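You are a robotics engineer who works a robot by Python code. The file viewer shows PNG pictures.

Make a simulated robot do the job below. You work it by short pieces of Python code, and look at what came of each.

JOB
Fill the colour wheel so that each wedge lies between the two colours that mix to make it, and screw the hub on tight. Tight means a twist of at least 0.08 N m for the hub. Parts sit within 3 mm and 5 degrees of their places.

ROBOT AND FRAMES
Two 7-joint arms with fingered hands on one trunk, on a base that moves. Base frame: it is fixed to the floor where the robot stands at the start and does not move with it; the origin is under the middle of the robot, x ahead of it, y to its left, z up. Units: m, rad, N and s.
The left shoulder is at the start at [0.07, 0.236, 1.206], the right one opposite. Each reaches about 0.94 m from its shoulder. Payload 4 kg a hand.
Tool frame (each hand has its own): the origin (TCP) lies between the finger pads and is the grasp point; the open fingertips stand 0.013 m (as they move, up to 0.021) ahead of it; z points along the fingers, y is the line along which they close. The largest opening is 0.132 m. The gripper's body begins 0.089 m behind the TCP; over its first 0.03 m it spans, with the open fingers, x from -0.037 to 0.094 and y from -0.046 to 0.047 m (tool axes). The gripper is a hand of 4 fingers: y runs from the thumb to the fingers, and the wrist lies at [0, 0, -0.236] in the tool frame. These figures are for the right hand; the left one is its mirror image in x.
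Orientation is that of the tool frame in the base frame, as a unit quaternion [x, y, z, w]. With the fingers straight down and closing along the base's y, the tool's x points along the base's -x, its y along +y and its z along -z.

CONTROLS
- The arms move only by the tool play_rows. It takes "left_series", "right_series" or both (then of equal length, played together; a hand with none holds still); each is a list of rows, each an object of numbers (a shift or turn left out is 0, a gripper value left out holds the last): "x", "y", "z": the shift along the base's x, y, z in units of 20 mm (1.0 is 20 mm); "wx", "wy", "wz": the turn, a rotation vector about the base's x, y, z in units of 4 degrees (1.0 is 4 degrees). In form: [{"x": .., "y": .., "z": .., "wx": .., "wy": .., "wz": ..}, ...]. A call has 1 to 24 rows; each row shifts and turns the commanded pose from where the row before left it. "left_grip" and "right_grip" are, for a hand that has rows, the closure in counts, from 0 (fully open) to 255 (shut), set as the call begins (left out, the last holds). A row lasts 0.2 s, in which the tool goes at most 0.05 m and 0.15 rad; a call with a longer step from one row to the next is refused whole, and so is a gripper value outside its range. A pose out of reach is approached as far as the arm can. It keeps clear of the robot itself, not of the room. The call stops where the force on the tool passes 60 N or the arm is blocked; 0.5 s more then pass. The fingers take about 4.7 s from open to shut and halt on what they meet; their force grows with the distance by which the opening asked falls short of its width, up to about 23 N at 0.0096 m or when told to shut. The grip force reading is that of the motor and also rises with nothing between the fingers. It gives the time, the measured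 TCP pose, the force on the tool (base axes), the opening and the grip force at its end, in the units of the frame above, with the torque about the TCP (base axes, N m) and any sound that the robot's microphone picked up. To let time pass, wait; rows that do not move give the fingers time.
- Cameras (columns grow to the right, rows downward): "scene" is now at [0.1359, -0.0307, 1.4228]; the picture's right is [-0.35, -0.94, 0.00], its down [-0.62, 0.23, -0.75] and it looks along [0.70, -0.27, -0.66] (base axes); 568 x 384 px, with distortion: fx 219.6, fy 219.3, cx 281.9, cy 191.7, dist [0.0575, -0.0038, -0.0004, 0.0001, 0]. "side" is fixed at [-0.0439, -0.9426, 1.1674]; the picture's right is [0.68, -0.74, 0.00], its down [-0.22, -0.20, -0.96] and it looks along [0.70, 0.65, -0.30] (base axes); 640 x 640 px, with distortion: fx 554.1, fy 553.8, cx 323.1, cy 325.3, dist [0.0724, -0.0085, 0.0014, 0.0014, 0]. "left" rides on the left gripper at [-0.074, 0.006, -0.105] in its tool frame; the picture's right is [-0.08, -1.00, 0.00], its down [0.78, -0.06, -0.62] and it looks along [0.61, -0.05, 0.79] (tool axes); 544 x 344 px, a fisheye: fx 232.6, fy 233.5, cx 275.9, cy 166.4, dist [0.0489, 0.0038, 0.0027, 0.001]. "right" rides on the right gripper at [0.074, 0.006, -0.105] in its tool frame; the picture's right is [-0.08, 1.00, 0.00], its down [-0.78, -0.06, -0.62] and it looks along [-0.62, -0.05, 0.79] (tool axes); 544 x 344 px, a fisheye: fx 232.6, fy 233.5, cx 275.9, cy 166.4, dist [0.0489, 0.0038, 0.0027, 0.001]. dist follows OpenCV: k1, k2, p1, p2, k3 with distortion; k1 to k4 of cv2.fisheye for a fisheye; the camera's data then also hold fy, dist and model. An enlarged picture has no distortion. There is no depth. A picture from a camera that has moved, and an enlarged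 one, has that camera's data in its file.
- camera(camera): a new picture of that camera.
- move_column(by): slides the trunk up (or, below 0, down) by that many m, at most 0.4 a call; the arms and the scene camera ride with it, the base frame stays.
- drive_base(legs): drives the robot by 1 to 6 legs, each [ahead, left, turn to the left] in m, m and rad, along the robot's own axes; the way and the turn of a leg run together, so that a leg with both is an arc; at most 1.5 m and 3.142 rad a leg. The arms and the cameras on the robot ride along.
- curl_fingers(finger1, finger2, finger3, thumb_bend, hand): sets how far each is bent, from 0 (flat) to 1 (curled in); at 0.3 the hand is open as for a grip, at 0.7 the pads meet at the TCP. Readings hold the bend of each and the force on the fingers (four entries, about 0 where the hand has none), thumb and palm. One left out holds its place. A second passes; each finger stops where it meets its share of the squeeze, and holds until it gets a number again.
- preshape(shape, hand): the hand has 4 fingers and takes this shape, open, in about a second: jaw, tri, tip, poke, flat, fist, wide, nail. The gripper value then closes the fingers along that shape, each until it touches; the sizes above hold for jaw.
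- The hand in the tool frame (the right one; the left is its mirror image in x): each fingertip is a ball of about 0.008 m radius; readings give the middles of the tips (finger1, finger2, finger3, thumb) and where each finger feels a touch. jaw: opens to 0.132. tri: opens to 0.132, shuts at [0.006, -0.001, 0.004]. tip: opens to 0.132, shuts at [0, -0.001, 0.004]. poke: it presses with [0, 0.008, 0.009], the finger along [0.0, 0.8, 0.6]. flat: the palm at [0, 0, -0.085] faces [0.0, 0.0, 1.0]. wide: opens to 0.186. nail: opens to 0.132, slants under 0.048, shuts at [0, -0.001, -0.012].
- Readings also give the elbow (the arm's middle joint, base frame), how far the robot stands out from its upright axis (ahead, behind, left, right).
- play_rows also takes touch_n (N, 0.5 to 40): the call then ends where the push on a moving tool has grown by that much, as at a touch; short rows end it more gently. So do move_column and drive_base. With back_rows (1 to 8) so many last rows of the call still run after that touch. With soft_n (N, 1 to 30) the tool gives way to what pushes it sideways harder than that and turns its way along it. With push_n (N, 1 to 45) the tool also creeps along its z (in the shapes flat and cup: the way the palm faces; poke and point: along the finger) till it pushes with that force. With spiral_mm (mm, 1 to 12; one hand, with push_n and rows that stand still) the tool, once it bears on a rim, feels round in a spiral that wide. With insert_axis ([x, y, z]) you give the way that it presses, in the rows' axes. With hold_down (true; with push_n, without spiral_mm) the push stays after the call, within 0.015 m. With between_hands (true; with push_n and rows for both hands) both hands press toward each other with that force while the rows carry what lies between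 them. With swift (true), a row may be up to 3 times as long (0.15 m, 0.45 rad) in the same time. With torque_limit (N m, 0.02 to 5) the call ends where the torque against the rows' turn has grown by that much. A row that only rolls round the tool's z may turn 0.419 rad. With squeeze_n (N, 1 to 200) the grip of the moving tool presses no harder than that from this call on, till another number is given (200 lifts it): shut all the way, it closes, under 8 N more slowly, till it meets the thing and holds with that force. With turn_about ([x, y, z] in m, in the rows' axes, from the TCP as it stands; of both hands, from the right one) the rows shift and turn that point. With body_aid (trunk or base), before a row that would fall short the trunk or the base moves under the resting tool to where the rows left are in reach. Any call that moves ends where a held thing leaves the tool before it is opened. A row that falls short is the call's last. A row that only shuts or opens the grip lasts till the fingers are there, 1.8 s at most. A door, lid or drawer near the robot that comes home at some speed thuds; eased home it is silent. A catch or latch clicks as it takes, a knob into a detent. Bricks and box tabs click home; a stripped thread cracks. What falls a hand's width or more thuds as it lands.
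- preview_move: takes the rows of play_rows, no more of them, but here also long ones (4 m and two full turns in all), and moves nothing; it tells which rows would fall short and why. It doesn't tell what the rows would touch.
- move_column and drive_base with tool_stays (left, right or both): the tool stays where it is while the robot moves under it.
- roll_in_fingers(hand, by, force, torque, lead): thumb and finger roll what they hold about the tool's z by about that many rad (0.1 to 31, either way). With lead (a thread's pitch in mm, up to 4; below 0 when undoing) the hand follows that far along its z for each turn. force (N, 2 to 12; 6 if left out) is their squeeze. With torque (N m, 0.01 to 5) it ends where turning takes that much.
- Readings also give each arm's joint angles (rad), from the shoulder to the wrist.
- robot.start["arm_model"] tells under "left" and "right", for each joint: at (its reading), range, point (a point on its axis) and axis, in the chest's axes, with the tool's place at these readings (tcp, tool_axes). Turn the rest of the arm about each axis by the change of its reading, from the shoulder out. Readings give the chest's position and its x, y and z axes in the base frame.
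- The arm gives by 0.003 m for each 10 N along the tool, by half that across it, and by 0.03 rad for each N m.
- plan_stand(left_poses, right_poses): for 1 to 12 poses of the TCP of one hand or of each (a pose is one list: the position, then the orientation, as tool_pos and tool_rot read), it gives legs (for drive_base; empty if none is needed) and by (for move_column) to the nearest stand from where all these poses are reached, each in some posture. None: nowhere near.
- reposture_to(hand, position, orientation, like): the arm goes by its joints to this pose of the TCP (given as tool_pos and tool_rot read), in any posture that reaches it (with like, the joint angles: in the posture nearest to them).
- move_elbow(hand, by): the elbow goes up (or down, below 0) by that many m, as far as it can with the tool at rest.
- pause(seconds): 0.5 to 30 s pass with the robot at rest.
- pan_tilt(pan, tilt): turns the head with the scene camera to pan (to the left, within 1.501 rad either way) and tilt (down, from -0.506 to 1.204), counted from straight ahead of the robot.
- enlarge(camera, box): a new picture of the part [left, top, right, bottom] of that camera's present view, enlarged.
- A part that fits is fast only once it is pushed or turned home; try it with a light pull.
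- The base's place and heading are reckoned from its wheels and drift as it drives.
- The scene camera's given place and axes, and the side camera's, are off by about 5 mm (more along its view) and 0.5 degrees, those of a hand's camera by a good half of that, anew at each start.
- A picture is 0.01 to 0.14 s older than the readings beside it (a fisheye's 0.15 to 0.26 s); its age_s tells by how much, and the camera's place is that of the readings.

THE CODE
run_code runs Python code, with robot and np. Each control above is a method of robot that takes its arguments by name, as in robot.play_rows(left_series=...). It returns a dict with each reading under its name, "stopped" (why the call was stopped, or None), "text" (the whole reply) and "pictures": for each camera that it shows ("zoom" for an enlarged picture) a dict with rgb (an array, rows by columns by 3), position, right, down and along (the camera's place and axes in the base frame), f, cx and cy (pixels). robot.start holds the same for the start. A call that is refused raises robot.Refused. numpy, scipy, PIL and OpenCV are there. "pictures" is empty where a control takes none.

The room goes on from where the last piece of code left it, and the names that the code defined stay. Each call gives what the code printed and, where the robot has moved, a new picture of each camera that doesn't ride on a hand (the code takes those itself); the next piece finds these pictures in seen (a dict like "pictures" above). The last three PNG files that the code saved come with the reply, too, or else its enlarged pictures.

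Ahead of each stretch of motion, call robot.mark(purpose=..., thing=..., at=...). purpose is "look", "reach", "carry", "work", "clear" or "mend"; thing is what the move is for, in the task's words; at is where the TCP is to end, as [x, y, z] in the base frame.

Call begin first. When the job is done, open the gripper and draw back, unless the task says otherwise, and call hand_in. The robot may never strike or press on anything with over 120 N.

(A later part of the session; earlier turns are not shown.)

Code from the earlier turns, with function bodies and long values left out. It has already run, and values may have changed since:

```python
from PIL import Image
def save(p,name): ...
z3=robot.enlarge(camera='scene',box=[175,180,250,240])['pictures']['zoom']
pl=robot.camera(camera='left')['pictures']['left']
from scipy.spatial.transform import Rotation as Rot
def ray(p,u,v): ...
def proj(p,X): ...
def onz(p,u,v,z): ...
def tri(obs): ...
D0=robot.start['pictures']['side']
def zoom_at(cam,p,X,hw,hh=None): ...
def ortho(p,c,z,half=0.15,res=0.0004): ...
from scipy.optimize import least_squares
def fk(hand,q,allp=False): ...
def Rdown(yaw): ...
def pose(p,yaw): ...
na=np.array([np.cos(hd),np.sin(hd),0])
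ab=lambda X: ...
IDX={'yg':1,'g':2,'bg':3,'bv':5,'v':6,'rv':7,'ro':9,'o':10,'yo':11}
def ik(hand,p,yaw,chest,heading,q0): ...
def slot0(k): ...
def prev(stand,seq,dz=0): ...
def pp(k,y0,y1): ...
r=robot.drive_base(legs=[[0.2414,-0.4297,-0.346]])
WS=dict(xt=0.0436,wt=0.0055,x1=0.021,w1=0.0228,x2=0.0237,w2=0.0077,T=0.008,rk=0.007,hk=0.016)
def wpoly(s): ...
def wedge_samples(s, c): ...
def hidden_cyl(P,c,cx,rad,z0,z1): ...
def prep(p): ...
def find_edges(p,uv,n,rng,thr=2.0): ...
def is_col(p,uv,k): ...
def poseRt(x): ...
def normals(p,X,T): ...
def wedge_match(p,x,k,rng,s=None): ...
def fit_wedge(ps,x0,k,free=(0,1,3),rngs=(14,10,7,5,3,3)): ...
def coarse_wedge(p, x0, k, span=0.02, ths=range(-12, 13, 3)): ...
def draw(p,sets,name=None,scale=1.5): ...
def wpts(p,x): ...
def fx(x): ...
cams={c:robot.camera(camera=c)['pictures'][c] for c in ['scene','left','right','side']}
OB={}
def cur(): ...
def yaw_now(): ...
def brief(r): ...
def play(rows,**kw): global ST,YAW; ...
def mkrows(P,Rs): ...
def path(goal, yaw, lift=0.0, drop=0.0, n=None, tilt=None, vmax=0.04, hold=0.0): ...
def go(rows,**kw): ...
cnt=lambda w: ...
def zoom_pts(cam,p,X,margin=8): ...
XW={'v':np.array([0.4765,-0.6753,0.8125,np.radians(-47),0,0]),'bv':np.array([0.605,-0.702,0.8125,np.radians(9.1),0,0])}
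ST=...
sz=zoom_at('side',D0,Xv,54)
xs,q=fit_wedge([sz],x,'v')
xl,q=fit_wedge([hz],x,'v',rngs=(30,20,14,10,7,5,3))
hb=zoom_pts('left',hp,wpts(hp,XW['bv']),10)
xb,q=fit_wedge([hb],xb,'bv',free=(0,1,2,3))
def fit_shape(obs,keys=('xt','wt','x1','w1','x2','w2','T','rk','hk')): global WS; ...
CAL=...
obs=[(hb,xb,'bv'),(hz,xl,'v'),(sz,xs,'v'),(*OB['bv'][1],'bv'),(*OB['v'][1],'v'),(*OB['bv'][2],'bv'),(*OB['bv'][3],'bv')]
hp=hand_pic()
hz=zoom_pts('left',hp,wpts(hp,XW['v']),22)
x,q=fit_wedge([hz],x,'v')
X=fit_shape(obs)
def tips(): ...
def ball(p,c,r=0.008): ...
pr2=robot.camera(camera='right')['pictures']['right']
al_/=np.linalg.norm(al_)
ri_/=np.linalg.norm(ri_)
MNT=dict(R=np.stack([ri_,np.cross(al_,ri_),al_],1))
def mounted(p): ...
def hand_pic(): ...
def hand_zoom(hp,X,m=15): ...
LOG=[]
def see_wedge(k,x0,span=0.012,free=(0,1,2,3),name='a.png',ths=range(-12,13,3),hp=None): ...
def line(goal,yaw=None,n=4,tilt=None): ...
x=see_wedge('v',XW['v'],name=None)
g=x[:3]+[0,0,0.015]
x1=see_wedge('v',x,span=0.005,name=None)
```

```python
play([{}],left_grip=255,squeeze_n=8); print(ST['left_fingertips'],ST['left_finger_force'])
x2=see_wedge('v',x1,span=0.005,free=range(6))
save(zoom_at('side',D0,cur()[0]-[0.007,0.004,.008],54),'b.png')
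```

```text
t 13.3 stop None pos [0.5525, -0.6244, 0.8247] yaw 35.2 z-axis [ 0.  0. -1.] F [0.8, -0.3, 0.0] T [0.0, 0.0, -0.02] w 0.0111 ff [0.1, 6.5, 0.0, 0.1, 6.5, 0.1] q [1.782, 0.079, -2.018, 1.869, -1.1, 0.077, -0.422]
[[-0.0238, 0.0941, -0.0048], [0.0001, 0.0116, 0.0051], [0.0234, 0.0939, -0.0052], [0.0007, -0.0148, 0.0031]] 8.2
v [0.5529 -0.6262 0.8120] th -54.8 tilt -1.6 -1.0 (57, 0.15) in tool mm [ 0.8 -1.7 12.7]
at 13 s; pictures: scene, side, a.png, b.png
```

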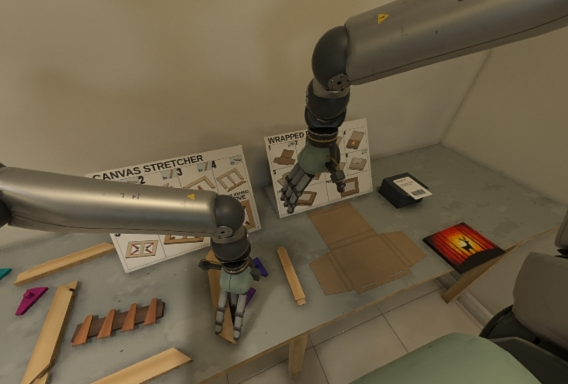

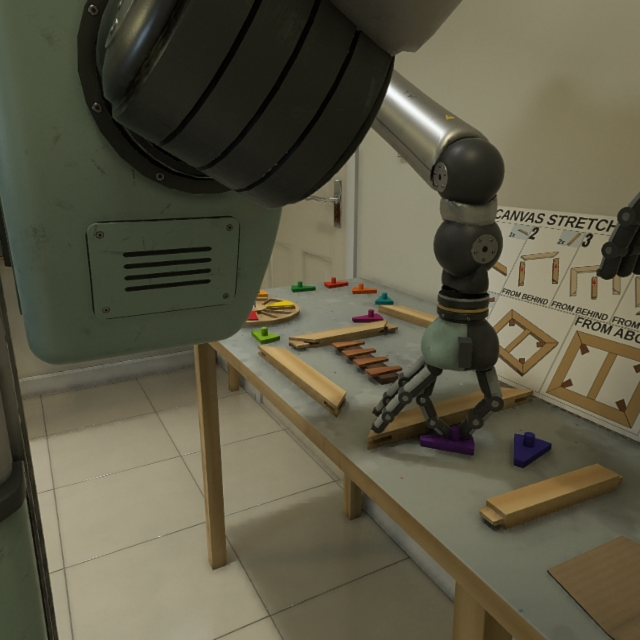

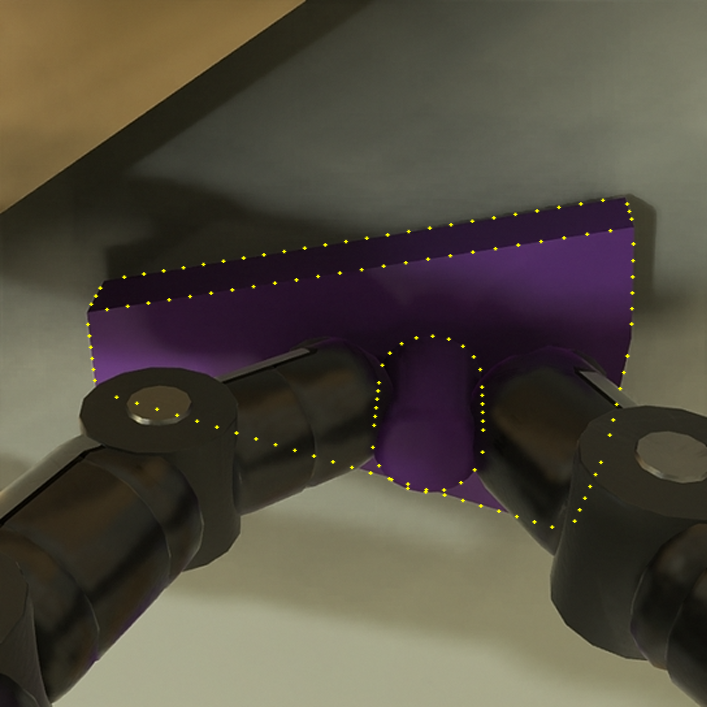

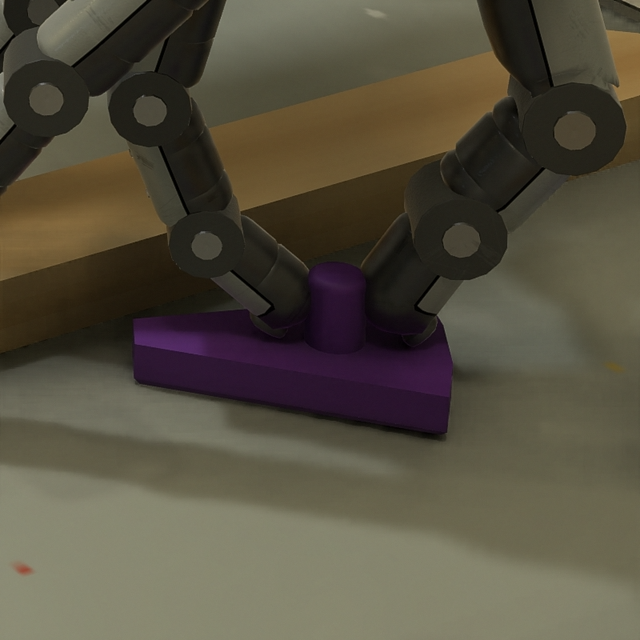

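```python
robot.mark(purpose='look',thing='colour wheel',at=[float(v) for v in cur()[0]])
rr=robot.pan_tilt(pan=0.65,tilt=0.85)
sc=robot.camera(camera='scene')['pictures']['scene']
WH=dict(Ro=0.105,Ri=0.0955,rb=0.0275,dw=0.0015,zd=0.0,zb=0.002,zp=0.002,rk=0.0715)   # z=0: top of the rim
def wheel_samples(s):
    P=[];T=[];K=[]
    def add(p,t,k): P.append(p);T.append(t);K.append(k)
    for i in range(12):
        a=np.radians(30*i+15); u=np.array([np.cos(a),np.sin(a),0]); v=np.array([-u[1],u[0],0])
        for r_ in np.linspace(0.036,0.089,12):
            add(r_*u-s['dw']*v+[0,0,s['zd']],u,(0,i)); add(r_*u+s['dw']*v+[0,0,s['zd']],-u,(0,(i+1)%12))
        for da in np.linspace(-12,12,8):
            a=np.radians(30*i+da); u=np.array([np.cos(a),np.sin(a),0]); v=np.array([-u[1],u[0],0])
            add(s['Ro']*u,v,(1,-1)); add(s['Ri']*u,-v,(2,i))
        a=np.radians(30*i); u=np.array([np.cos(a),np.sin(a),0]); v=np.array([-u[1],u[0],0])
        for t in (-0.004,0,0.004): add(s['rb']*u+t*v+[0,0,s['zb']],v,(3,i))
    V=wpoly(WS)
    for i in (0,4,8):
        R=Rot.from_euler('z',30*i,degrees=True)
        for j,n in enumerate([14,4,4,4,14,3]):
            a,b=V[j],V[(j+1)%6]
            for t in (np.arange(n)+1)/(n+1): add(R.apply(a+(b-a)*t+[s['rk'],0,s['zp']]),R.apply((b-a)/np.linalg.norm(b-a)),(4,i))
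    return np.array(P),np.array(T),np.array(K)
FILLED={0:'y',4:'b',8:'r'}
def is_wood(p,uv):
    prep(p); H,W=p['_g'].shape[:2]
    h=p['_hsv'][np.clip(uv[:,1].round().astype(int),0,H-1),np.clip(uv[:,0].round().astype(int),0,W-1)]
    return (np.abs(h[:,0]-35)<14)&(h[:,1]>0.38)&(h[:,1]<0.8)&(h[:,2]>0.2)
def wheel_match(p,x,rng):
    R,t=poseRt(x); P,T,K=wheel_samples(WH); X=P@R.T+t; uv,n=normals(p,X,T@R.T)
    uv=np.clip(uv,-500,3000); E,ok=find_edges(p,uv,n,rng,1.5); ok&=(X-p['position'])@p['along']>0.03
    good=is_wood(p,E-2*n)&~np.isin(K[:,1],list(FILLED))&(K[:,0]<4)
    for i in (0,4,8): good|=(K[:,0]==4)&(K[:,1]==i)&is_col(p,E-3*n,FILLED[i])
    return E,n,ok&good
def fit_wheel(ps,x0,free=(0,1,2,3),rngs=(14,10,7,5,3,3),keys=()):
    x=np.array(x0,float); free=list(free); P0_=wheel_samples(WH)[0]
    for rg in rngs:
        M=[wheel_match(p,x,rg) for p in ps]
        def f(v):
            y=x.copy();y[free]=v[:len(free)];R,t=poseRt(y); P=wheel_samples({**WH,**dict(zip(keys,v[len(free):]))})[0] if keys else P0_
            return np.concatenate([((proj(p,P@R.T+t)-E)*n).sum(1)[ok] for p,(E,n,ok) in zip(ps,M)])
        s=least_squares(f,np.r_[x[free],[WH[k] for k in keys]],loss='cauchy',f_scale=max(rg/4,.7),x_scale=np.r_[np.array([1,1,1,15,15,15])[free],np.ones(len(keys))]*1e-3)
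        x[free]=s.x[:len(free)]; WH.update(zip(keys,map(float,s.x[len(free):])))
    return x,(len(s.fun),round(float(np.median(np.abs(s.fun))),2))
def hpts(x): R,t=poseRt(x); return wheel_samples(WH)[0]@R.T+t
def slot_pose(xh,i):
    R,t=poseRt(xh); a=np.radians(30*i)
    return np.r_[t+R@[WH['rk']*np.cos(a),WH['rk']*np.sin(a),WH['zp']],xh[3]+a,xh[4],xh[5]]
def coarse_wheel(p,x0,span=0.025,ks=(0,4,8)):
    d=[coarse_wedge(p,slot_pose(x0,i),FILLED[i],span=span,ths=[0])[:2]-slot_pose(x0,i)[:2] for i in ks]
    x=np.array(x0,float); x[:2]+=np.median(d,0); return x
XH=np.array([0.776,0.02,0.818,np.radians(-19),0,0])
wz=zoom_pts('scene',sc,hpts(XH),12)
XH=coarse_wheel(wz,XH); XH,q=fit_wheel([wz],XH,free=(0,1,3),rngs=(20,14,10,7)); print(fx(XH),q)
XH2,q=fit_wheel([wz],XH); print(fx(XH2),q)
draw(wz,[(hpts(XH2),(0,255,255))],'a.png',1.8)
```

```text
numpy/_core/fromnumeric.py:3860: RuntimeWarning: Mean of empty slice.
  return _methods._mean(a, axis=axis, dtype=dtype,
numpy/_core/_methods.py:144: RuntimeWarning: invalid value encountered in scalar divide
  ret = ret.dtype.type(ret / rcount)
[0.8212 0.1040 0.8180] th -19.0 tilt 0.0 0.0 (0, nan)
[0.8212 0.1040 0.8180] th -19.0 tilt 0.0 0.0 (0, nan)
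at 15 s; pictures: scene, side, a.png
```

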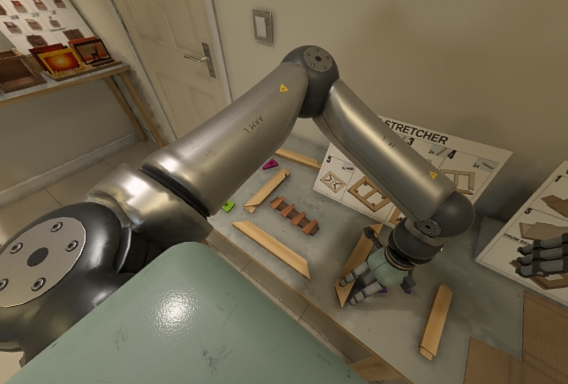

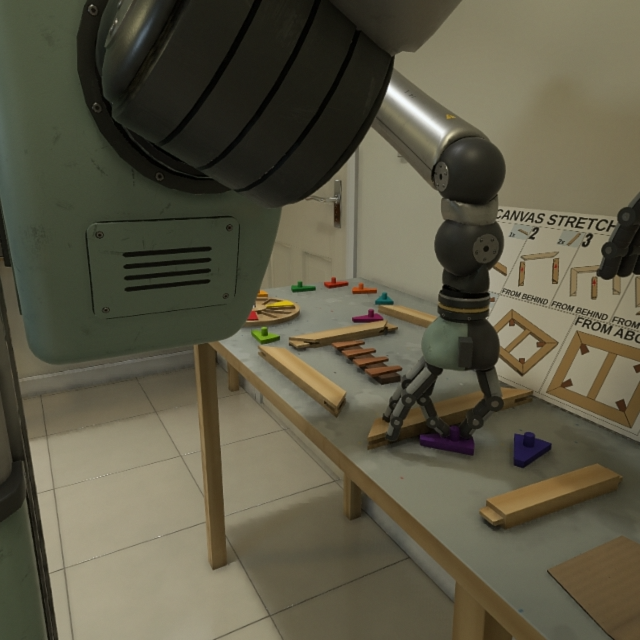

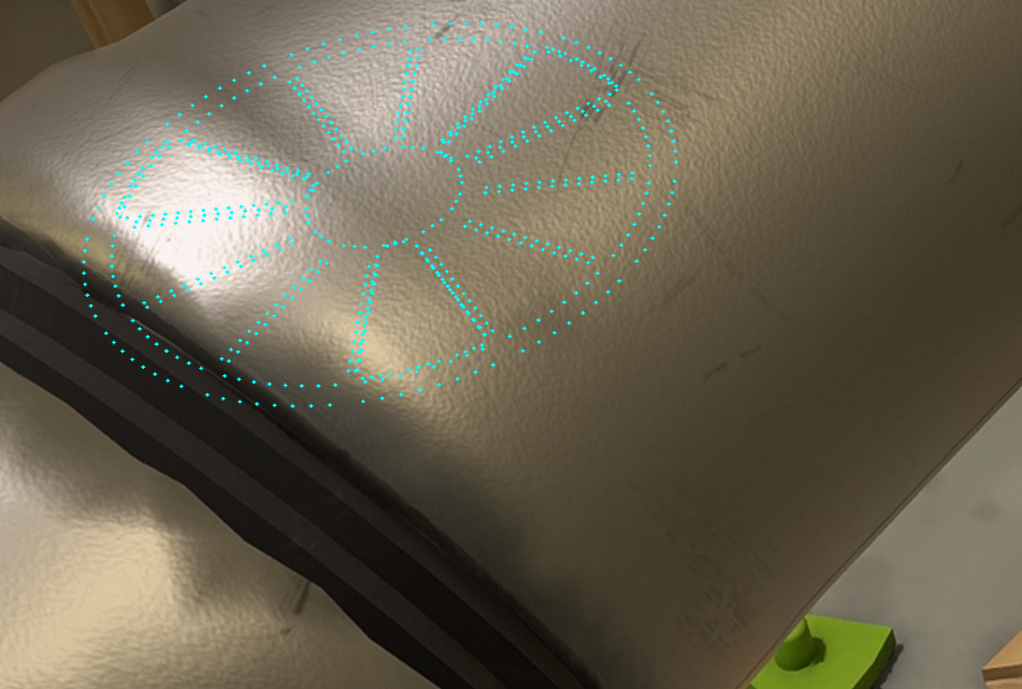

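```python
XH=coarse_wheel(z3,np.array([0.776,0.016,0.818,np.radians(-19),0,0])); XH,q=fit_wheel([z3],XH,free=(0,1,3),rngs=(14,10,7,5,3)); print(fx(XH),q)
assert np.hypot(XH[0]-.776,XH[1]-.016)<0.01
XH[:2]+=[0.002,0.006]
s=slot_pose(XH,6); g=[s[0],s[1],0.858]
robot.mark(purpose='carry',thing='violet wedge',at=[float(s[0]),float(s[1]),0.834])
rows=path(g,np.degrees(s[3])+90,lift=0.08,drop=0.04,hold=0.025,vmax=0.048); print(len(rows))
print(robot.preview_move(left_series=[{k:sum(q[k] for q in rows[i:i+2]) for k in rows[0]} for i in range(0,len(rows),2)])['text'])
```

```text
[0.7764 0.0146 0.8180] th -19.4 tilt 0.0 0.0 (516, 0.35)
35
left hand would fall short: row 11, 12, 13, 14, 15, 16, 17, 18 (row 11: joint 3, 5 at its end (1 is at the shoulder); short by 0.03 m and 0.14 rad; another posture of the arm reaches the last pose; with body_aid the robot looks for a place from which the rows are in reach)
left fingertips at the last pose, as now bent (base frame): [[0.781, -0.005, 0.857], [0.721, 0.04, 0.854], [0.792, 0.04, 0.855], [0.696, 0.049, 0.856]]
at 15 s; pictures: scene, side
```

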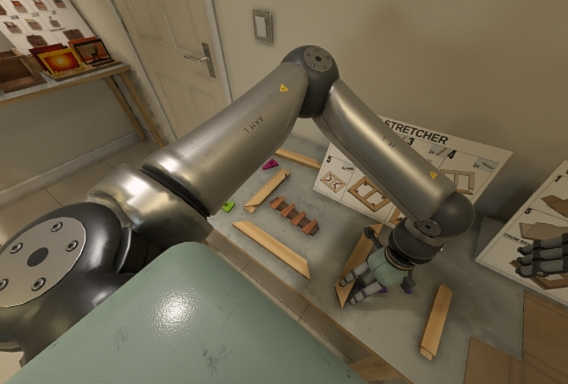

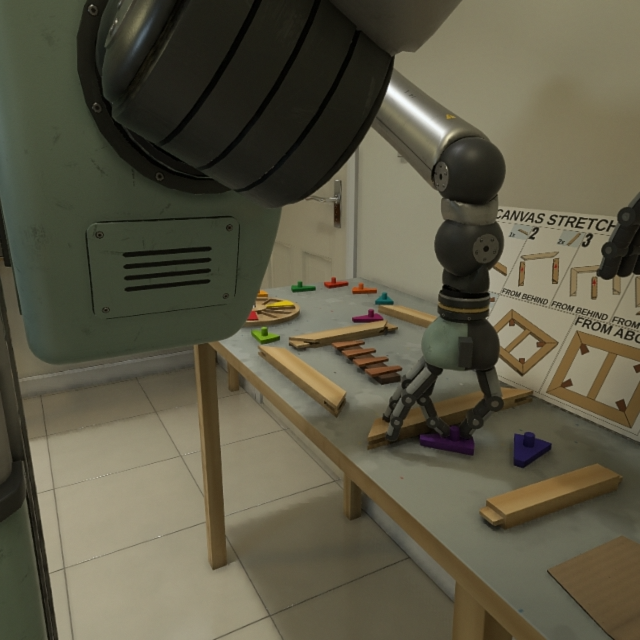

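```python
def merge(rows,m): return [{k:sum(q.get(k,0) for q in rows[i:i+m]) for k in ['x','y','z','wx','wy','wz']} for i in range(0,len(rows),m)]
def pv(rows,pre=[]):
    t=robot.preview_move(left_series=pre+merge(rows,int(np.ceil(len(rows)/(24-len(pre))))))['text']; return t.split('\n')[0][:260]
def bulge(rows,v):
    d=np.array([[q['x'],q['y']] for q in rows]); s=np.r_[0,np.cumsum(np.linalg.norm(d,axis=1))]; b=np.diff(np.sin(np.pi*s/s[-1]))
    return [{**q,'x':q['x']+float(k*v[0]/0.02),'y':q['y']+float(k*v[1]/0.02)} for q,k in zip(rows,b)]
for lift in (0.08,0.05):
    rows=path(g,np.degrees(s[3])+90,lift=lift,drop=lift-0.035,hold=0.025,vmax=0.048)
    for dz in (0,0.04,0.08):
        for bl in (0,0.06):
            print(lift,dz,bl,pv(bulge(rows,na*bl),[dict(z=-dz/0.02)] if dz else []))
```

```text
0.08 0 0 left hand would fall short: row 11, 12, 13, 14, 15, 16, 17, 18 (row 11: joint 3, 5 at its end (1 is at the shoulder); short by 0.033 m and 0.14 rad; another posture of the arm reaches the last pose; with body_aid the robot looks for a place from which the rows
0.08 0 0.06 left hand would fall short: row 12, 13, 14, 15, 16, 17, 18 (row 12: joint 3, 5 at its end (1 is at the shoulder); short by 0.022 m and 0.105 rad; another posture of the arm reaches the last pose; with body_aid the robot looks for a place from which the rows ar
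0.08 0.04 0 left hand would fall short: row 13, 14, 15, 16, 17, 18, 19 (row 13: joint 3, 5 at its end (1 is at the shoulder); short by 0.048 m and 0.209 rad; another posture of the arm reaches the last pose; with body_aid the robot looks for a place from which the rows ar
0.08 0.04 0.06 every row is in reach
0.08 0.08 0 every row is in reach
0.08 0.08 0.06 every row is in reach
0.05 0 0 left hand would fall short: row 12, 13, 14, 15, 16, 17, 18 (row 12: joint 3, 5 at its end (1 is at the shoulder); short by 0.062 m and 0.279 rad; another posture of the arm reaches the last pose; with body_aid the robot looks for a place from which the rows ar
0.05 0 0.06 left hand would fall short: row 13, 14, 15, 16, 17, 18 (row 13: joint 3, 5 at its end (1 is at the shoulder); short by 0.034 m and 0.175 rad; another posture of the arm reaches the last pose; with body_aid the robot looks for a place from which the rows are in
0.05 0.04 0 every row is in reach
0.05 0.04 0.06 every row is in reach
0.05 0.08 0 every row is in reach
0.05 0.08 0.06 every row is in reach
at 15 s; pictures: scene, side
```

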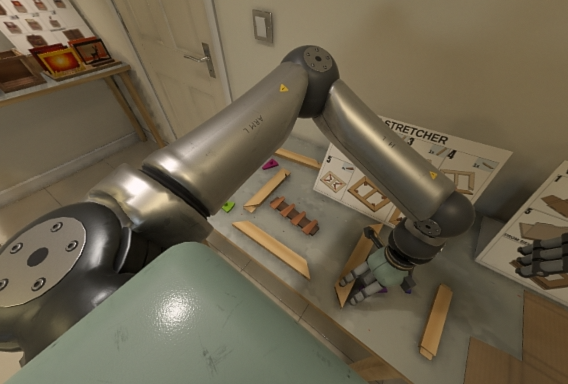

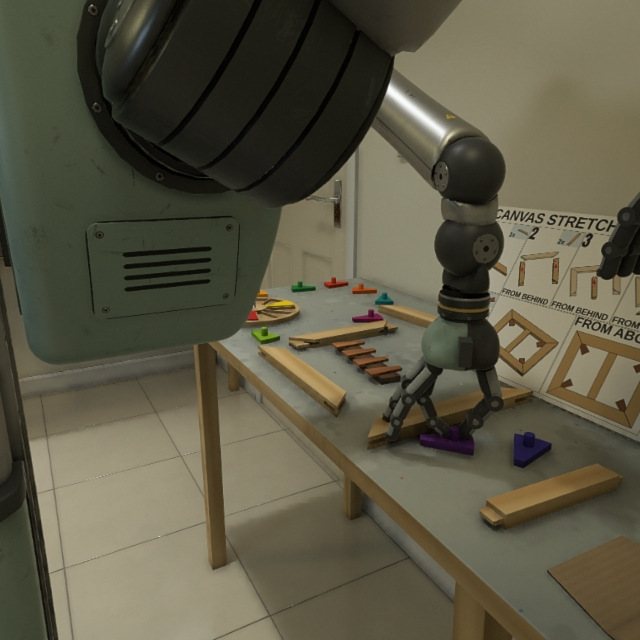

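```python
def go(rows,**kw):
    t=pv(rows)
    if 'every row is in reach' not in t:
        print(t); raise RuntimeError('not in reach')
    m=int(np.ceil(len(rows)/24)); n=int(np.ceil(len(rows)/m))
    for i in range(0,len(rows),n):
        r=play(rows[i:i+n],**kw)
        if r['stopped']: break
    return r
ST=robot.move_column(by=0.07); brief(ST)
x3=see_wedge('v',x2+[0,0,0.07,0,0,0],span=0.005,free=range(6),name=None)
rows=path(g,np.degrees(s[3])+90,drop=0.03,vmax=0.048); print(len(rows))
go(rows)
hp=hand_pic(); save(hp,'l.png')
wz=hand_zoom(hp,hpts(XH),5); draw(wz,[(hpts(XH),(0,255,255))],'a.png',1.8)
```

```text
t 16.4 stop None pos [0.5531, -0.6255, 0.8949] yaw 35.0 z-axis [-0.003  0.001 -1.   ] F [-0.2, -0.1, 0.0] T [-0.01, -0.03, 0.0] w 0.0101 ff [0.0, 6.4, 0.1, 0.1, 6.4, 0.0] q [1.784, 0.075, -2.026, 1.866, -1.093, 0.079, -0.424]
v [0.5534 -0.6273 0.8820] th -55.0 tilt -1.2 -0.1 (79, 0.1) in tool mm [ 0.8 -1.7 12.9]
31
t 20.4 stop None pos [0.636, -0.2651, 0.8888] yaw 147.0 z-axis [-0.003  0.005 -1.   ] F [0.8, -0.4, -0.3] T [-0.01, -0.06, 0.01] w 0.0093 ff [0.0, 6.2, 0.1, 0.0, 6.0, 0.1] q [1.845, 1.223, -2.173, 2.224, -1.244, -0.133, 0.719]
t 24.3 stop None pos [0.7092, 0.0465, 0.8575] yaw 250.6 z-axis [-0.003  0.    -1.   ] F [-0.6, -0.2, 0.6] T [0.02, 0.0, -0.02] w 0.0093 ff [0.1, 6.1, 0.1, 0.0, 6.2, 0.0] q [1.74, 1.628, -2.063, 1.461, -1.248, 0.026, 1.415]
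at 24 s; pictures: scene, side, l.png, a.png
```

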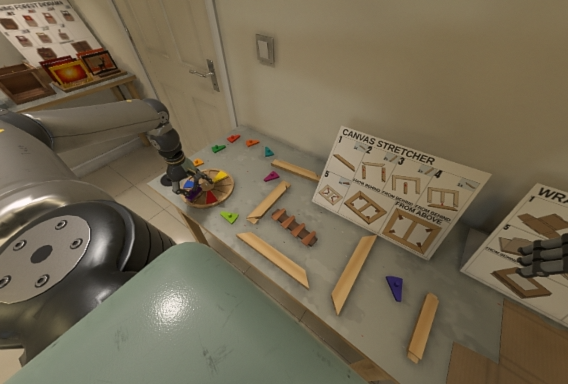

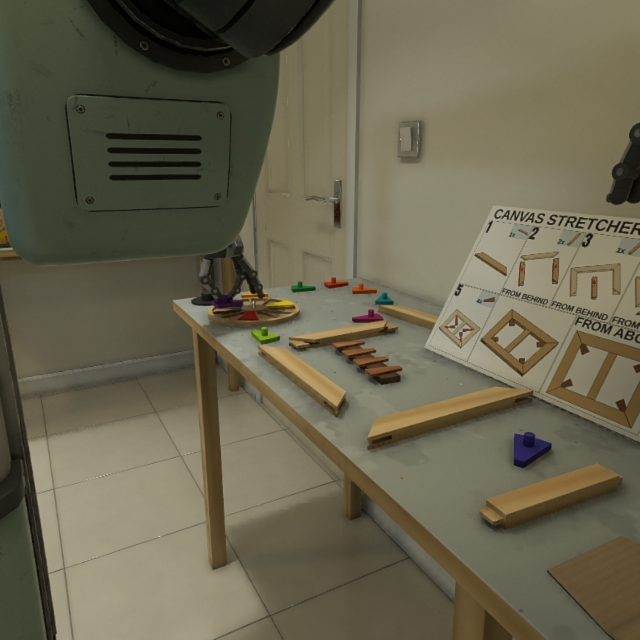

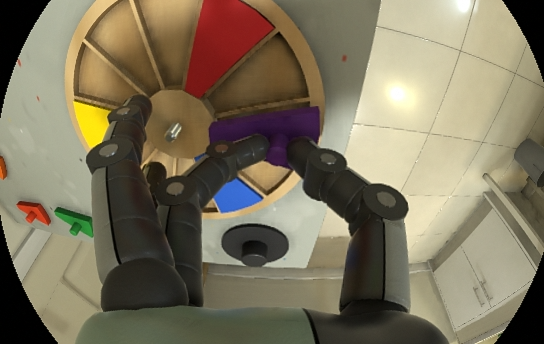

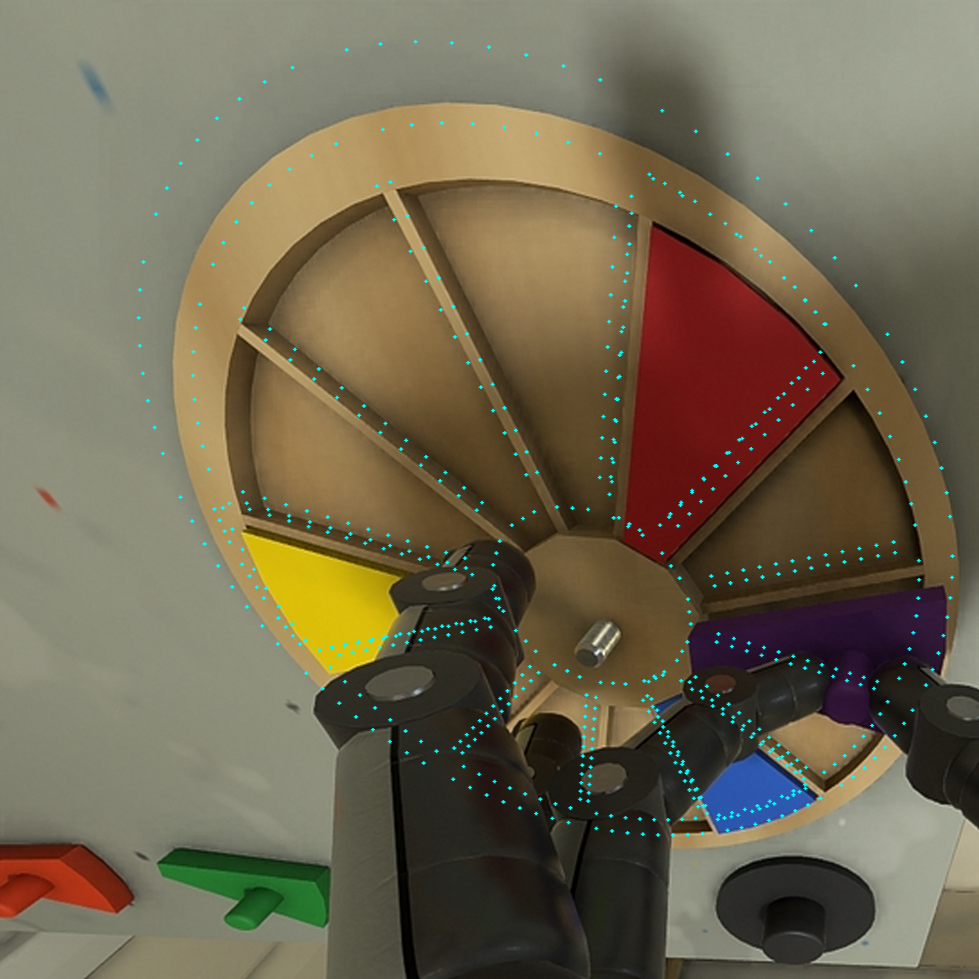

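```python
mp=[(11.5,(243,520)),(10.5,(240,329)),(9.5,(390,191)),(8.5,(645,217)),(7.5,(851,385)),(6.5,(920,572))]
def f(v):
    R,t=poseRt(np.r_[v,0,0]); return (proj(wz,[t+R@[WH['Ri']*np.cos(np.radians(30*i)),WH['Ri']*np.sin(np.radians(30*i)),0] for i,_ in mp])-[u for _,u in mp]).ravel()
s_=least_squares(f,XH[:4]); xh=np.r_[s_.x,0,0]; print(fx(xh),s_.fun.round(1))
def boxes(bs): return [mounted(robot.enlarge(camera='left',box=b)['pictures']['zoom']) for b in bs]
ws=boxes([[60,0,210,150],[190,0,340,150],[180,90,330,240]])
xh,q=fit_wheel([wz],xh,rngs=(5,4,3)); print(fx(xh),q)
xh,q=fit_wheel(ws,xh,free=range(6),rngs=(10,7,5,4,3),keys=('Ro','Ri','rb','dw','zd','zb','zp','rk')); print(fx(xh),q,{k:round(v*1000,2) for k,v in WH.items()})
Image.fromarray(np.hstack([draw(p,[(hpts(xh),(0,255,255))],None,1.2) for p in ws])).save('b.png')
def held_pose(inh):
    tp,tr=cur(); R=tr*inh[1]; z=R.apply([0,0,1]); ax=np.cross([0,0,1],z); Tl=Rot.from_rotvec(ax/max(np.linalg.norm(ax),1e-9)*np.arccos(z[2]))
    return np.r_[tp+tr.apply(inh[0]),(Tl.inv()*R).as_rotvec()[2],Tl.as_rotvec()[:2]]
def in_hand(x,tool=None):
    tp,tr=tool or cur(); R,t=poseRt(x); return tr.inv().apply(t-tp),tr.inv()*Rot.from_matrix(R)
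INH=in_hand(x3,LOG[-1][1]['tool'])
x4=see_wedge('v',held_pose(INH),span=0.004,free=range(6),ths=(-3,0,3)); print(ST['left_fingertips'])
print('slot',fx(slot_pose(xh,6)))
```

```text
[0.6999 0.0742 0.9117] th -12.4 tilt 0.0 0.0 [-26.3 -20.9 -25.6  49.5  -1.2  45.5  63.3   3.3  16.8 -32.3 -81.9 -91.1]
[0.6972 0.0736 0.9137] th -10.7 tilt 0.0 0.0 (12, 0.45)
[1.3578 0.1331 0.6020] th -18.3 tilt 59.0 47.0 (18, 1.44) {'Ro': 602.35, 'Ri': 295.88, 'rb': 27.5, 'dw': 30.83, 'zd': -1142.32, 'zb': 2.0, 'zp': 2.0, 'rk': 71.5}
v [0.7079 0.0478 0.8443] th 160.6 tilt 1.6 3.2 (79, 0.14) in tool mm [ 0.8 -1.6 13.2]
[[-0.0229, 0.0774, 0.0039], [0.0001, 0.0116, 0.0051], [0.0228, 0.0784, 0.0036], [0.0001, -0.0141, 0.003]]
slot [1.3190 0.1191 0.6604] th 161.7 tilt 59.0 47.0
at 24 s; pictures: b.png, a.png
```

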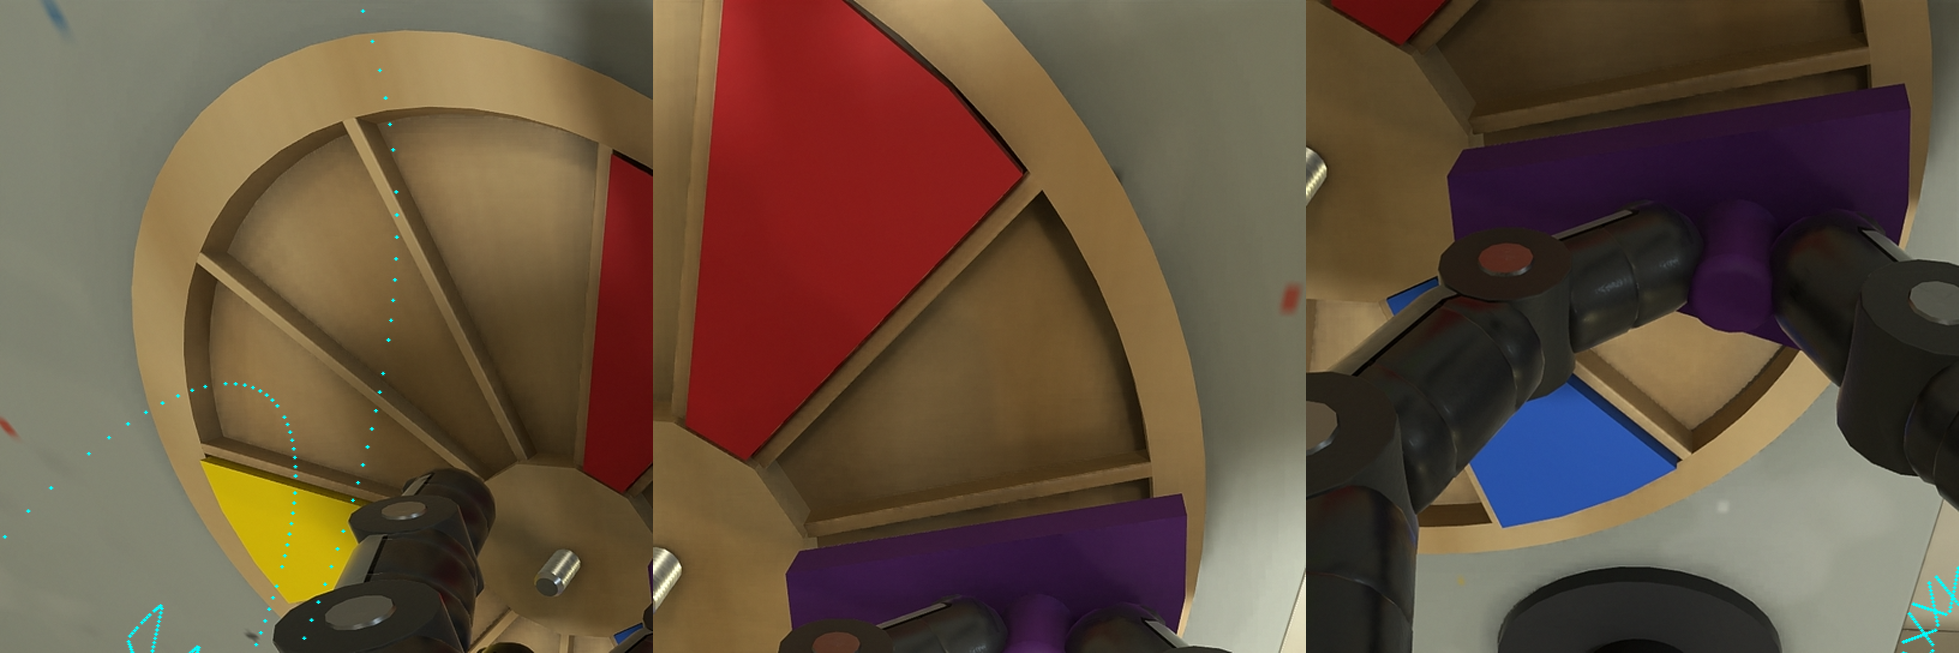

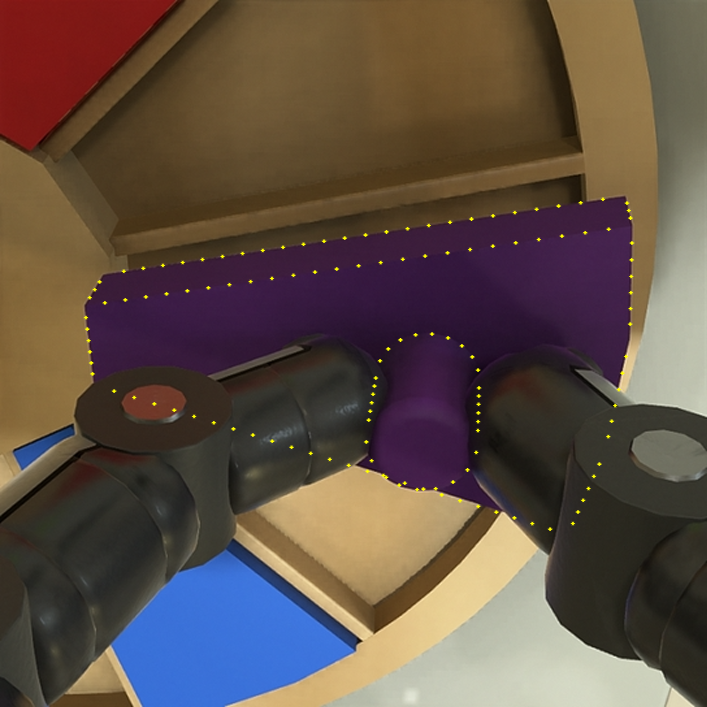

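```python
WH=dict(Ro=0.105,Ri=0.0955,rb=0.0275,dw=0.0012,zd=0.0,zb=0.002,zp=0.002,rk=0.0715)
mp=[(i,(u/1.8,v/1.8)) for i,(u,v) in mp]
s_=least_squares(f,XH[:4]); xh=np.r_[s_.x,0,0]; print(fx(xh),s_.fun.round(1))
xh,q=fit_wheel([wz],xh,rngs=(5,4,3)); print(fx(xh),q)
xh,q=fit_wheel(ws,xh,free=range(6),rngs=(7,5,4,3,3),keys=('Ro','Ri','rb','dw','zd','zb','zp','rk')); print(fx(xh),q,{k:round(v*1000,2) for k,v in WH.items()})
Image.fromarray(np.hstack([draw(p,[(hpts(xh),(0,255,255))],None,1.2) for p in ws])).save('b.png')
print('slot',fx(slot_pose(xh,6)),ST['left_bend'])
```

```text
[0.7780 0.0286 0.8186] th -19.3 tilt 0.0 0.0 [-0.4 -0.5 -0.7 -0.2 -0.1  0.5  0.8  1.1 -1.1 -0.3  1.6 -1.3]
[0.7779 0.0283 0.8187] th -19.2 tilt 0.0 0.0 (342, 0.53)
[0.7792 0.0292 0.8170] th -19.2 tilt 0.2 0.3 (415, 0.15) {'Ro': 106.74, 'Ri': 96.9, 'rb': 28.5, 'dw': 1.47, 'zd': -0.44, 'zb': 3.08, 'zp': 2.38, 'rk': 72.05}
slot [0.7112 0.0529 0.8199] th 160.8 tilt 0.2 0.3 [0.26, 0.68, 0.27, 0.66]
at 24 s; pictures: b.png
```

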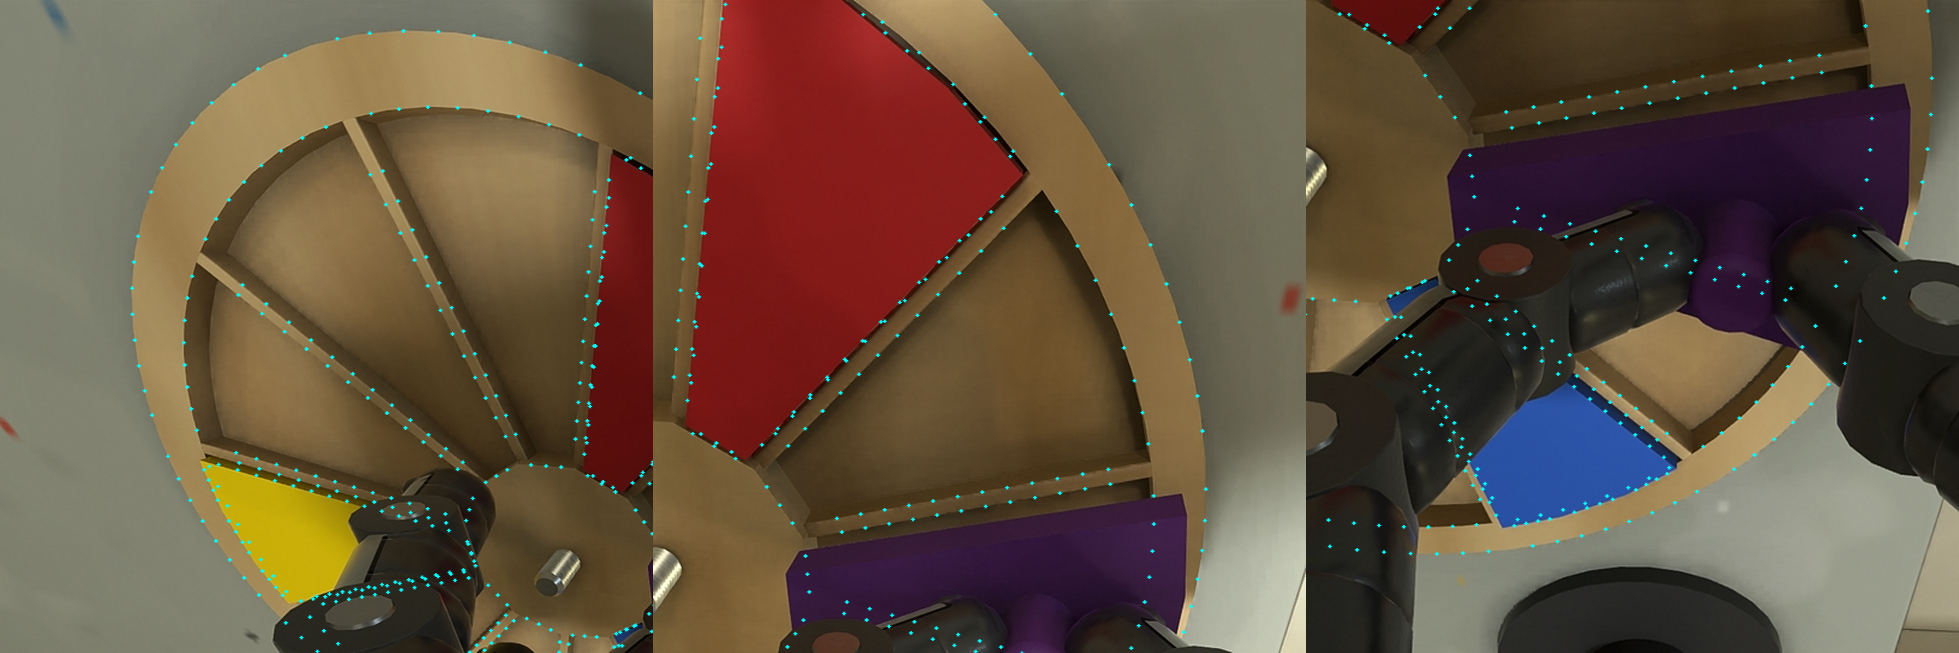

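```python
XH=xh.copy()
def tool_for(xw,xs,dz):
    tp,tr=cur(); Rw,tw=poseRt(xw); Rs,ts=poseRt(xs); D=Rot.from_matrix(Rs@Rw.T)
    return ts+Rs[:,2]*dz+D.apply(tp-tw),D*tr
def rows_to(p1,R1,fxy,fz):
    p0,R0=cur(); w=(R1*R0.inv()).as_rotvec(); fxy=np.r_[0,fxy]; fz=np.r_[0,fz]
    return mkrows([p0+(p1-p0)*[a,a,b] for a,b in zip(fxy,fz)],[Rot.from_rotvec(w*a)*R0 for a in fxy])
def wheel_views(hp,x):
    uv=proj(hp,hpts(x)); uv=uv[(uv[:,0]>30)&(uv[:,0]<514)&(uv[:,1]>0)&(uv[:,1]<270)]
    lo=np.maximum(uv.min(0)-8,0); hi=uv.max(0)+8; n=np.ceil((hi-lo)/150).astype(int); w=(hi-lo)/n
    return boxes([[int(lo[0]+i*w[0]),int(lo[1]+j*w[1]),int(lo[0]+(i+1)*w[0]),int(lo[1]+(j+1)*w[1])] for j in range(n[1]) for i in range(n[0])])
def wheel_score(p,x):
    E,n,ok=wheel_match(p,x,1.5); return (ok&(np.abs(((proj(p,hpts(x))-E)*n).sum(1))<0.7)).sum()
def see_wheel(hp,x0,name='b.png',span=0.003):
    best=None
    for d in [(0,0),(1,0),(-1,0),(0,1),(0,-1)]:
        x,q=fit_wheel([hp],np.array(x0)+[d[0]*span,d[1]*span,0,0,0,0],rngs=(6,4,3,2,2)); sc=wheel_score(hp,x)
        if best is None or sc>best[0]: best=(sc,x)
    ws=wheel_views(hp,best[1]); x,q=fit_wheel(ws,best[1],rngs=(8,6,4)); x,q=fit_wheel(ws,x,free=range(6),rngs=(4,3,3))
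    print('wheel',fx(x),q); LOG.append(('wheel',ws,x)); assert q[0]>100 and q[1]<0.6
    return x
def check(k,name='a.png'):
    global XH,INH
    hp=hand_pic(); XH=see_wheel(hp,XH)
    xw=see_wedge(k,held_pose(INH),span=0.004,free=range(6),ths=(-6,-3,0,3,6),hp=hp,name=None); INH=in_hand(xw)
    xs=slot_pose(XH,IDX[k]); Rs,ts=poseRt(xs); Rw,tw=poseRt(xw)
    e=Rs.T@(tw-ts)*1000; a=np.degrees(Rot.from_matrix(Rs.T@Rw).as_rotvec())
    print('   off slot (radial, across, up) mm',e.round(2),'roll/pitch/yaw',a.round(1))
    hz=LOG[-1][1]; draw(hz,[(wpts(hz,xw),(255,255,0)),(hpts(XH),(0,255,255))],name,1.3)
    return xw,xs,e,a
p1,R1=tool_for(x4,slot_pose(XH,6),0.0115)
play(rows_to(p1,R1,[.35,.8,1,1],[.15,.45,.8,1]))
xw,xs,e,a=check('v'); print(ST['left_fingertips'])
```

```text
t 25.5 stop None pos [0.7132, 0.0506, 0.8458] yaw 250.6 z-axis [ 0.047 -0.025 -0.999] F [0.6, 0.1, -0.2] T [-0.01, 0.0, 0.0] w 0.0093 ff [0.1, 6.1, 0.1, 0.0, 6.1, 0.0] q [1.717, 1.653, -2.084, 1.459, -1.15, 0.044, 1.395]
wheel [0.7801 0.0299 0.8176] th -19.2 tilt -0.0 0.3 (444, 0.18)
v [0.7126 0.0515 0.8325] th 160.6 tilt -0.3 0.4 (64, 0.12) in tool mm [ 0.8 -1.6 13.3]
   off slot (radial, across, up) mm [-1.09  1.82 12.2 ] roll/pitch/yaw [ 0.2 -0.1 -0.2]
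[[-0.0229, 0.0774, 0.0039], [0.0001, 0.0116, 0.0051], [0.0228, 0.0784, 0.0036], [0.0001, -0.0141, 0.003]]
at 26 s; pictures: scene, side, a.png
```

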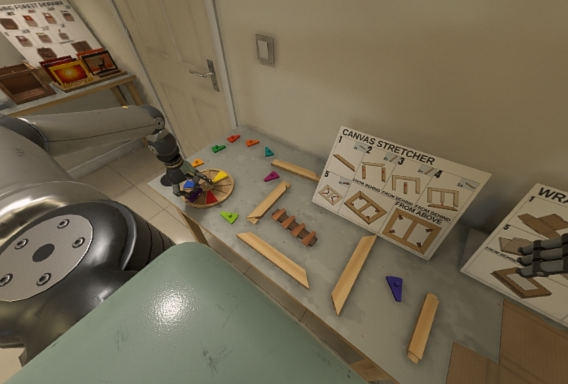

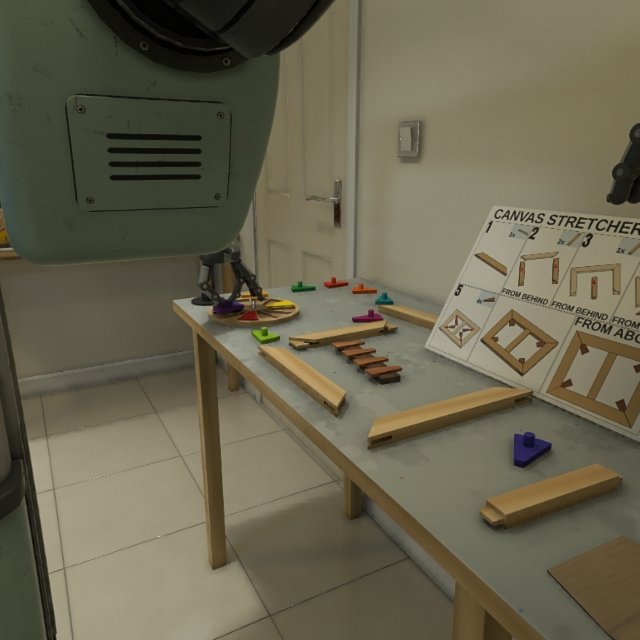

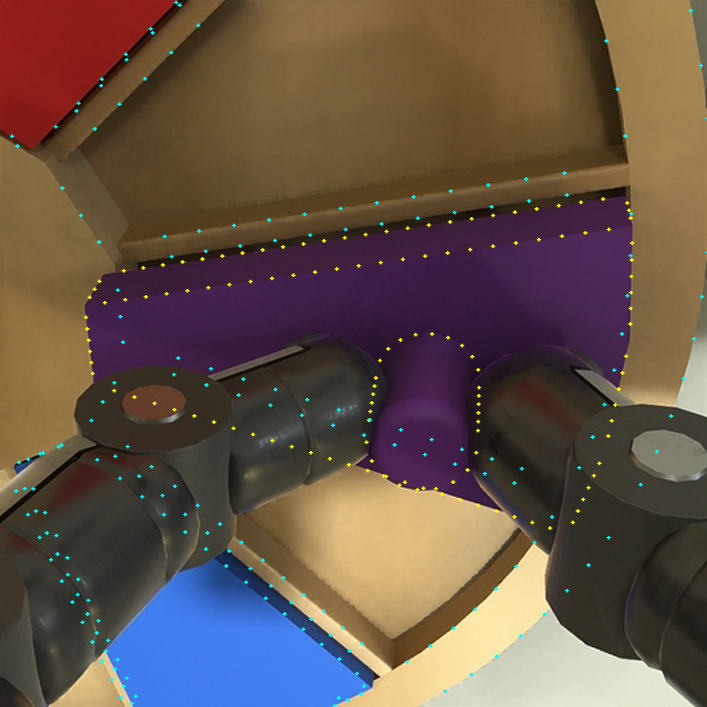

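```python
def shift_rows(xw,xs,dz,fxy,fz):
    p1,R1=tool_for(xw,xs,dz); tp,tr=cur()
    if (R1*tr.inv()).magnitude()<np.radians(0.7):
        Rs,ts=poseRt(xs); p1=tp+ts+Rs[:,2]*dz-xw[:3]; R1=tr
    return rows_to(p1,R1,fxy,fz)
play(shift_rows(xw,xs,0.0105,[.7,1],[.4,1]))
xw,xs,e,a=check('v')
```

```text
t 26.2 stop None pos [0.7125, 0.0536, 0.8432] yaw 250.6 z-axis [ 0.047 -0.025 -0.999] F [0.1, -0.6, -0.5] T [-0.02, -0.02, 0.0] w 0.0093 ff [0.0, 6.1, 0.0, 0.0, 6.1, 0.0] q [1.714, 1.653, -2.086, 1.454, -1.143, 0.045, 1.389]
wheel [0.7804 0.0318 0.8158] th -19.2 tilt -0.0 0.4 (434, 0.17)
v [0.7118 0.0545 0.8299] th 160.6 tilt -0.5 0.5 (62, 0.13) in tool mm [ 0.7 -1.6 13.2]
   off slot (radial, across, up) mm [ 0.31  1.2  11.24] roll/pitch/yaw [ 0.5  0.1 -0.2]
at 26 s; pictures: scene, side, a.png
```

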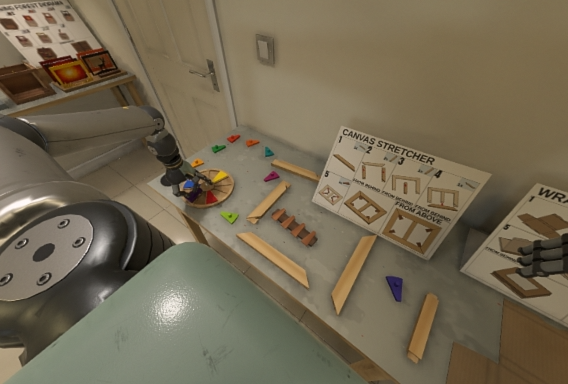

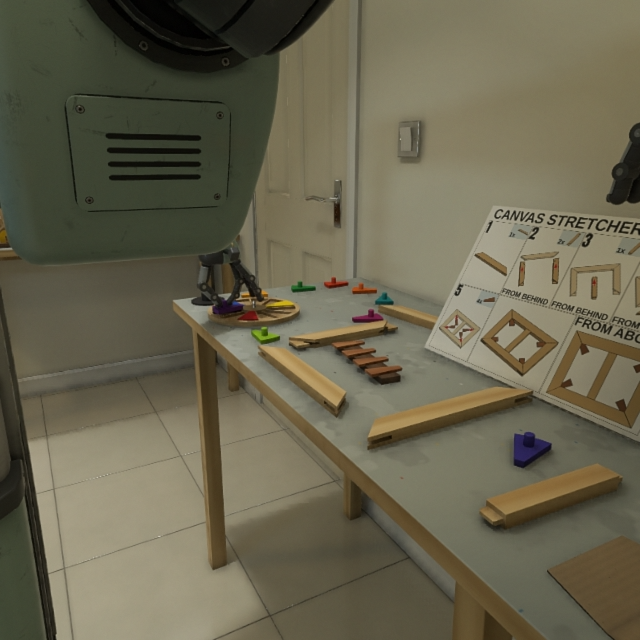

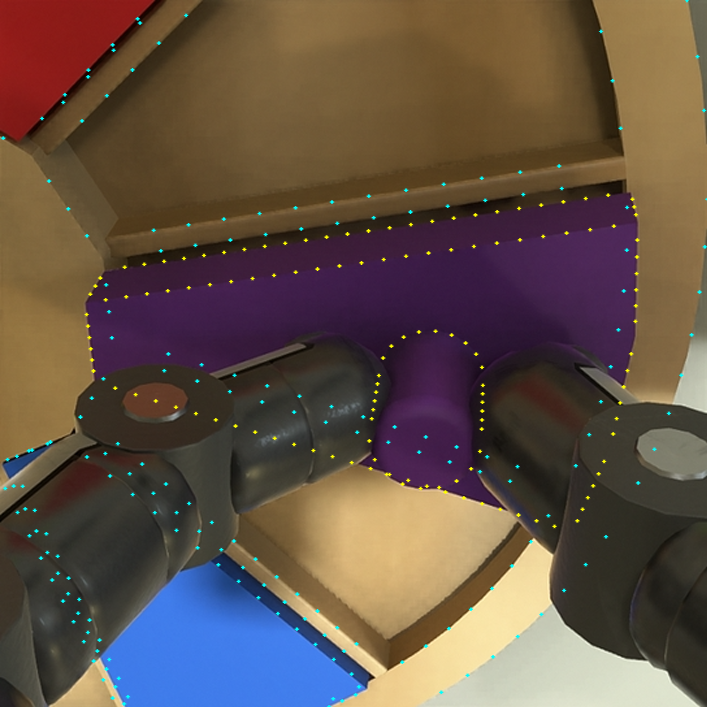

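```python
play(shift_rows(xw,xs,0.0088,[1,1],[.4,1]),touch_n=3)
xw,xs,e,a=check('v')
```

```text
t 27.0 stop None pos [0.7139, 0.0542, 0.8414] yaw 250.7 z-axis [ 0.047 -0.025 -0.999] F [-0.1, 0.6, -0.4] T [0.03, 0.02, 0.02] w 0.0093 ff [0.1, 6.2, 0.1, 0.0, 6.2, 0.0] q [1.707, 1.646, -2.093, 1.445, -1.134, 0.052, 1.388]
wheel [0.7805 0.0303 0.8168] th -19.1 tilt -0.1 0.4 (454, 0.16)
v [0.7132 0.0551 0.8282] th 160.7 tilt -0.4 0.5 (59, 0.16) in tool mm [ 0.7 -1.6 13.1]
   off slot (radial, across, up) mm [-0.28 -1.38  8.57] roll/pitch/yaw [ 0.3 -0.  -0.2]
at 27 s; pictures: scene, side, a.png
```

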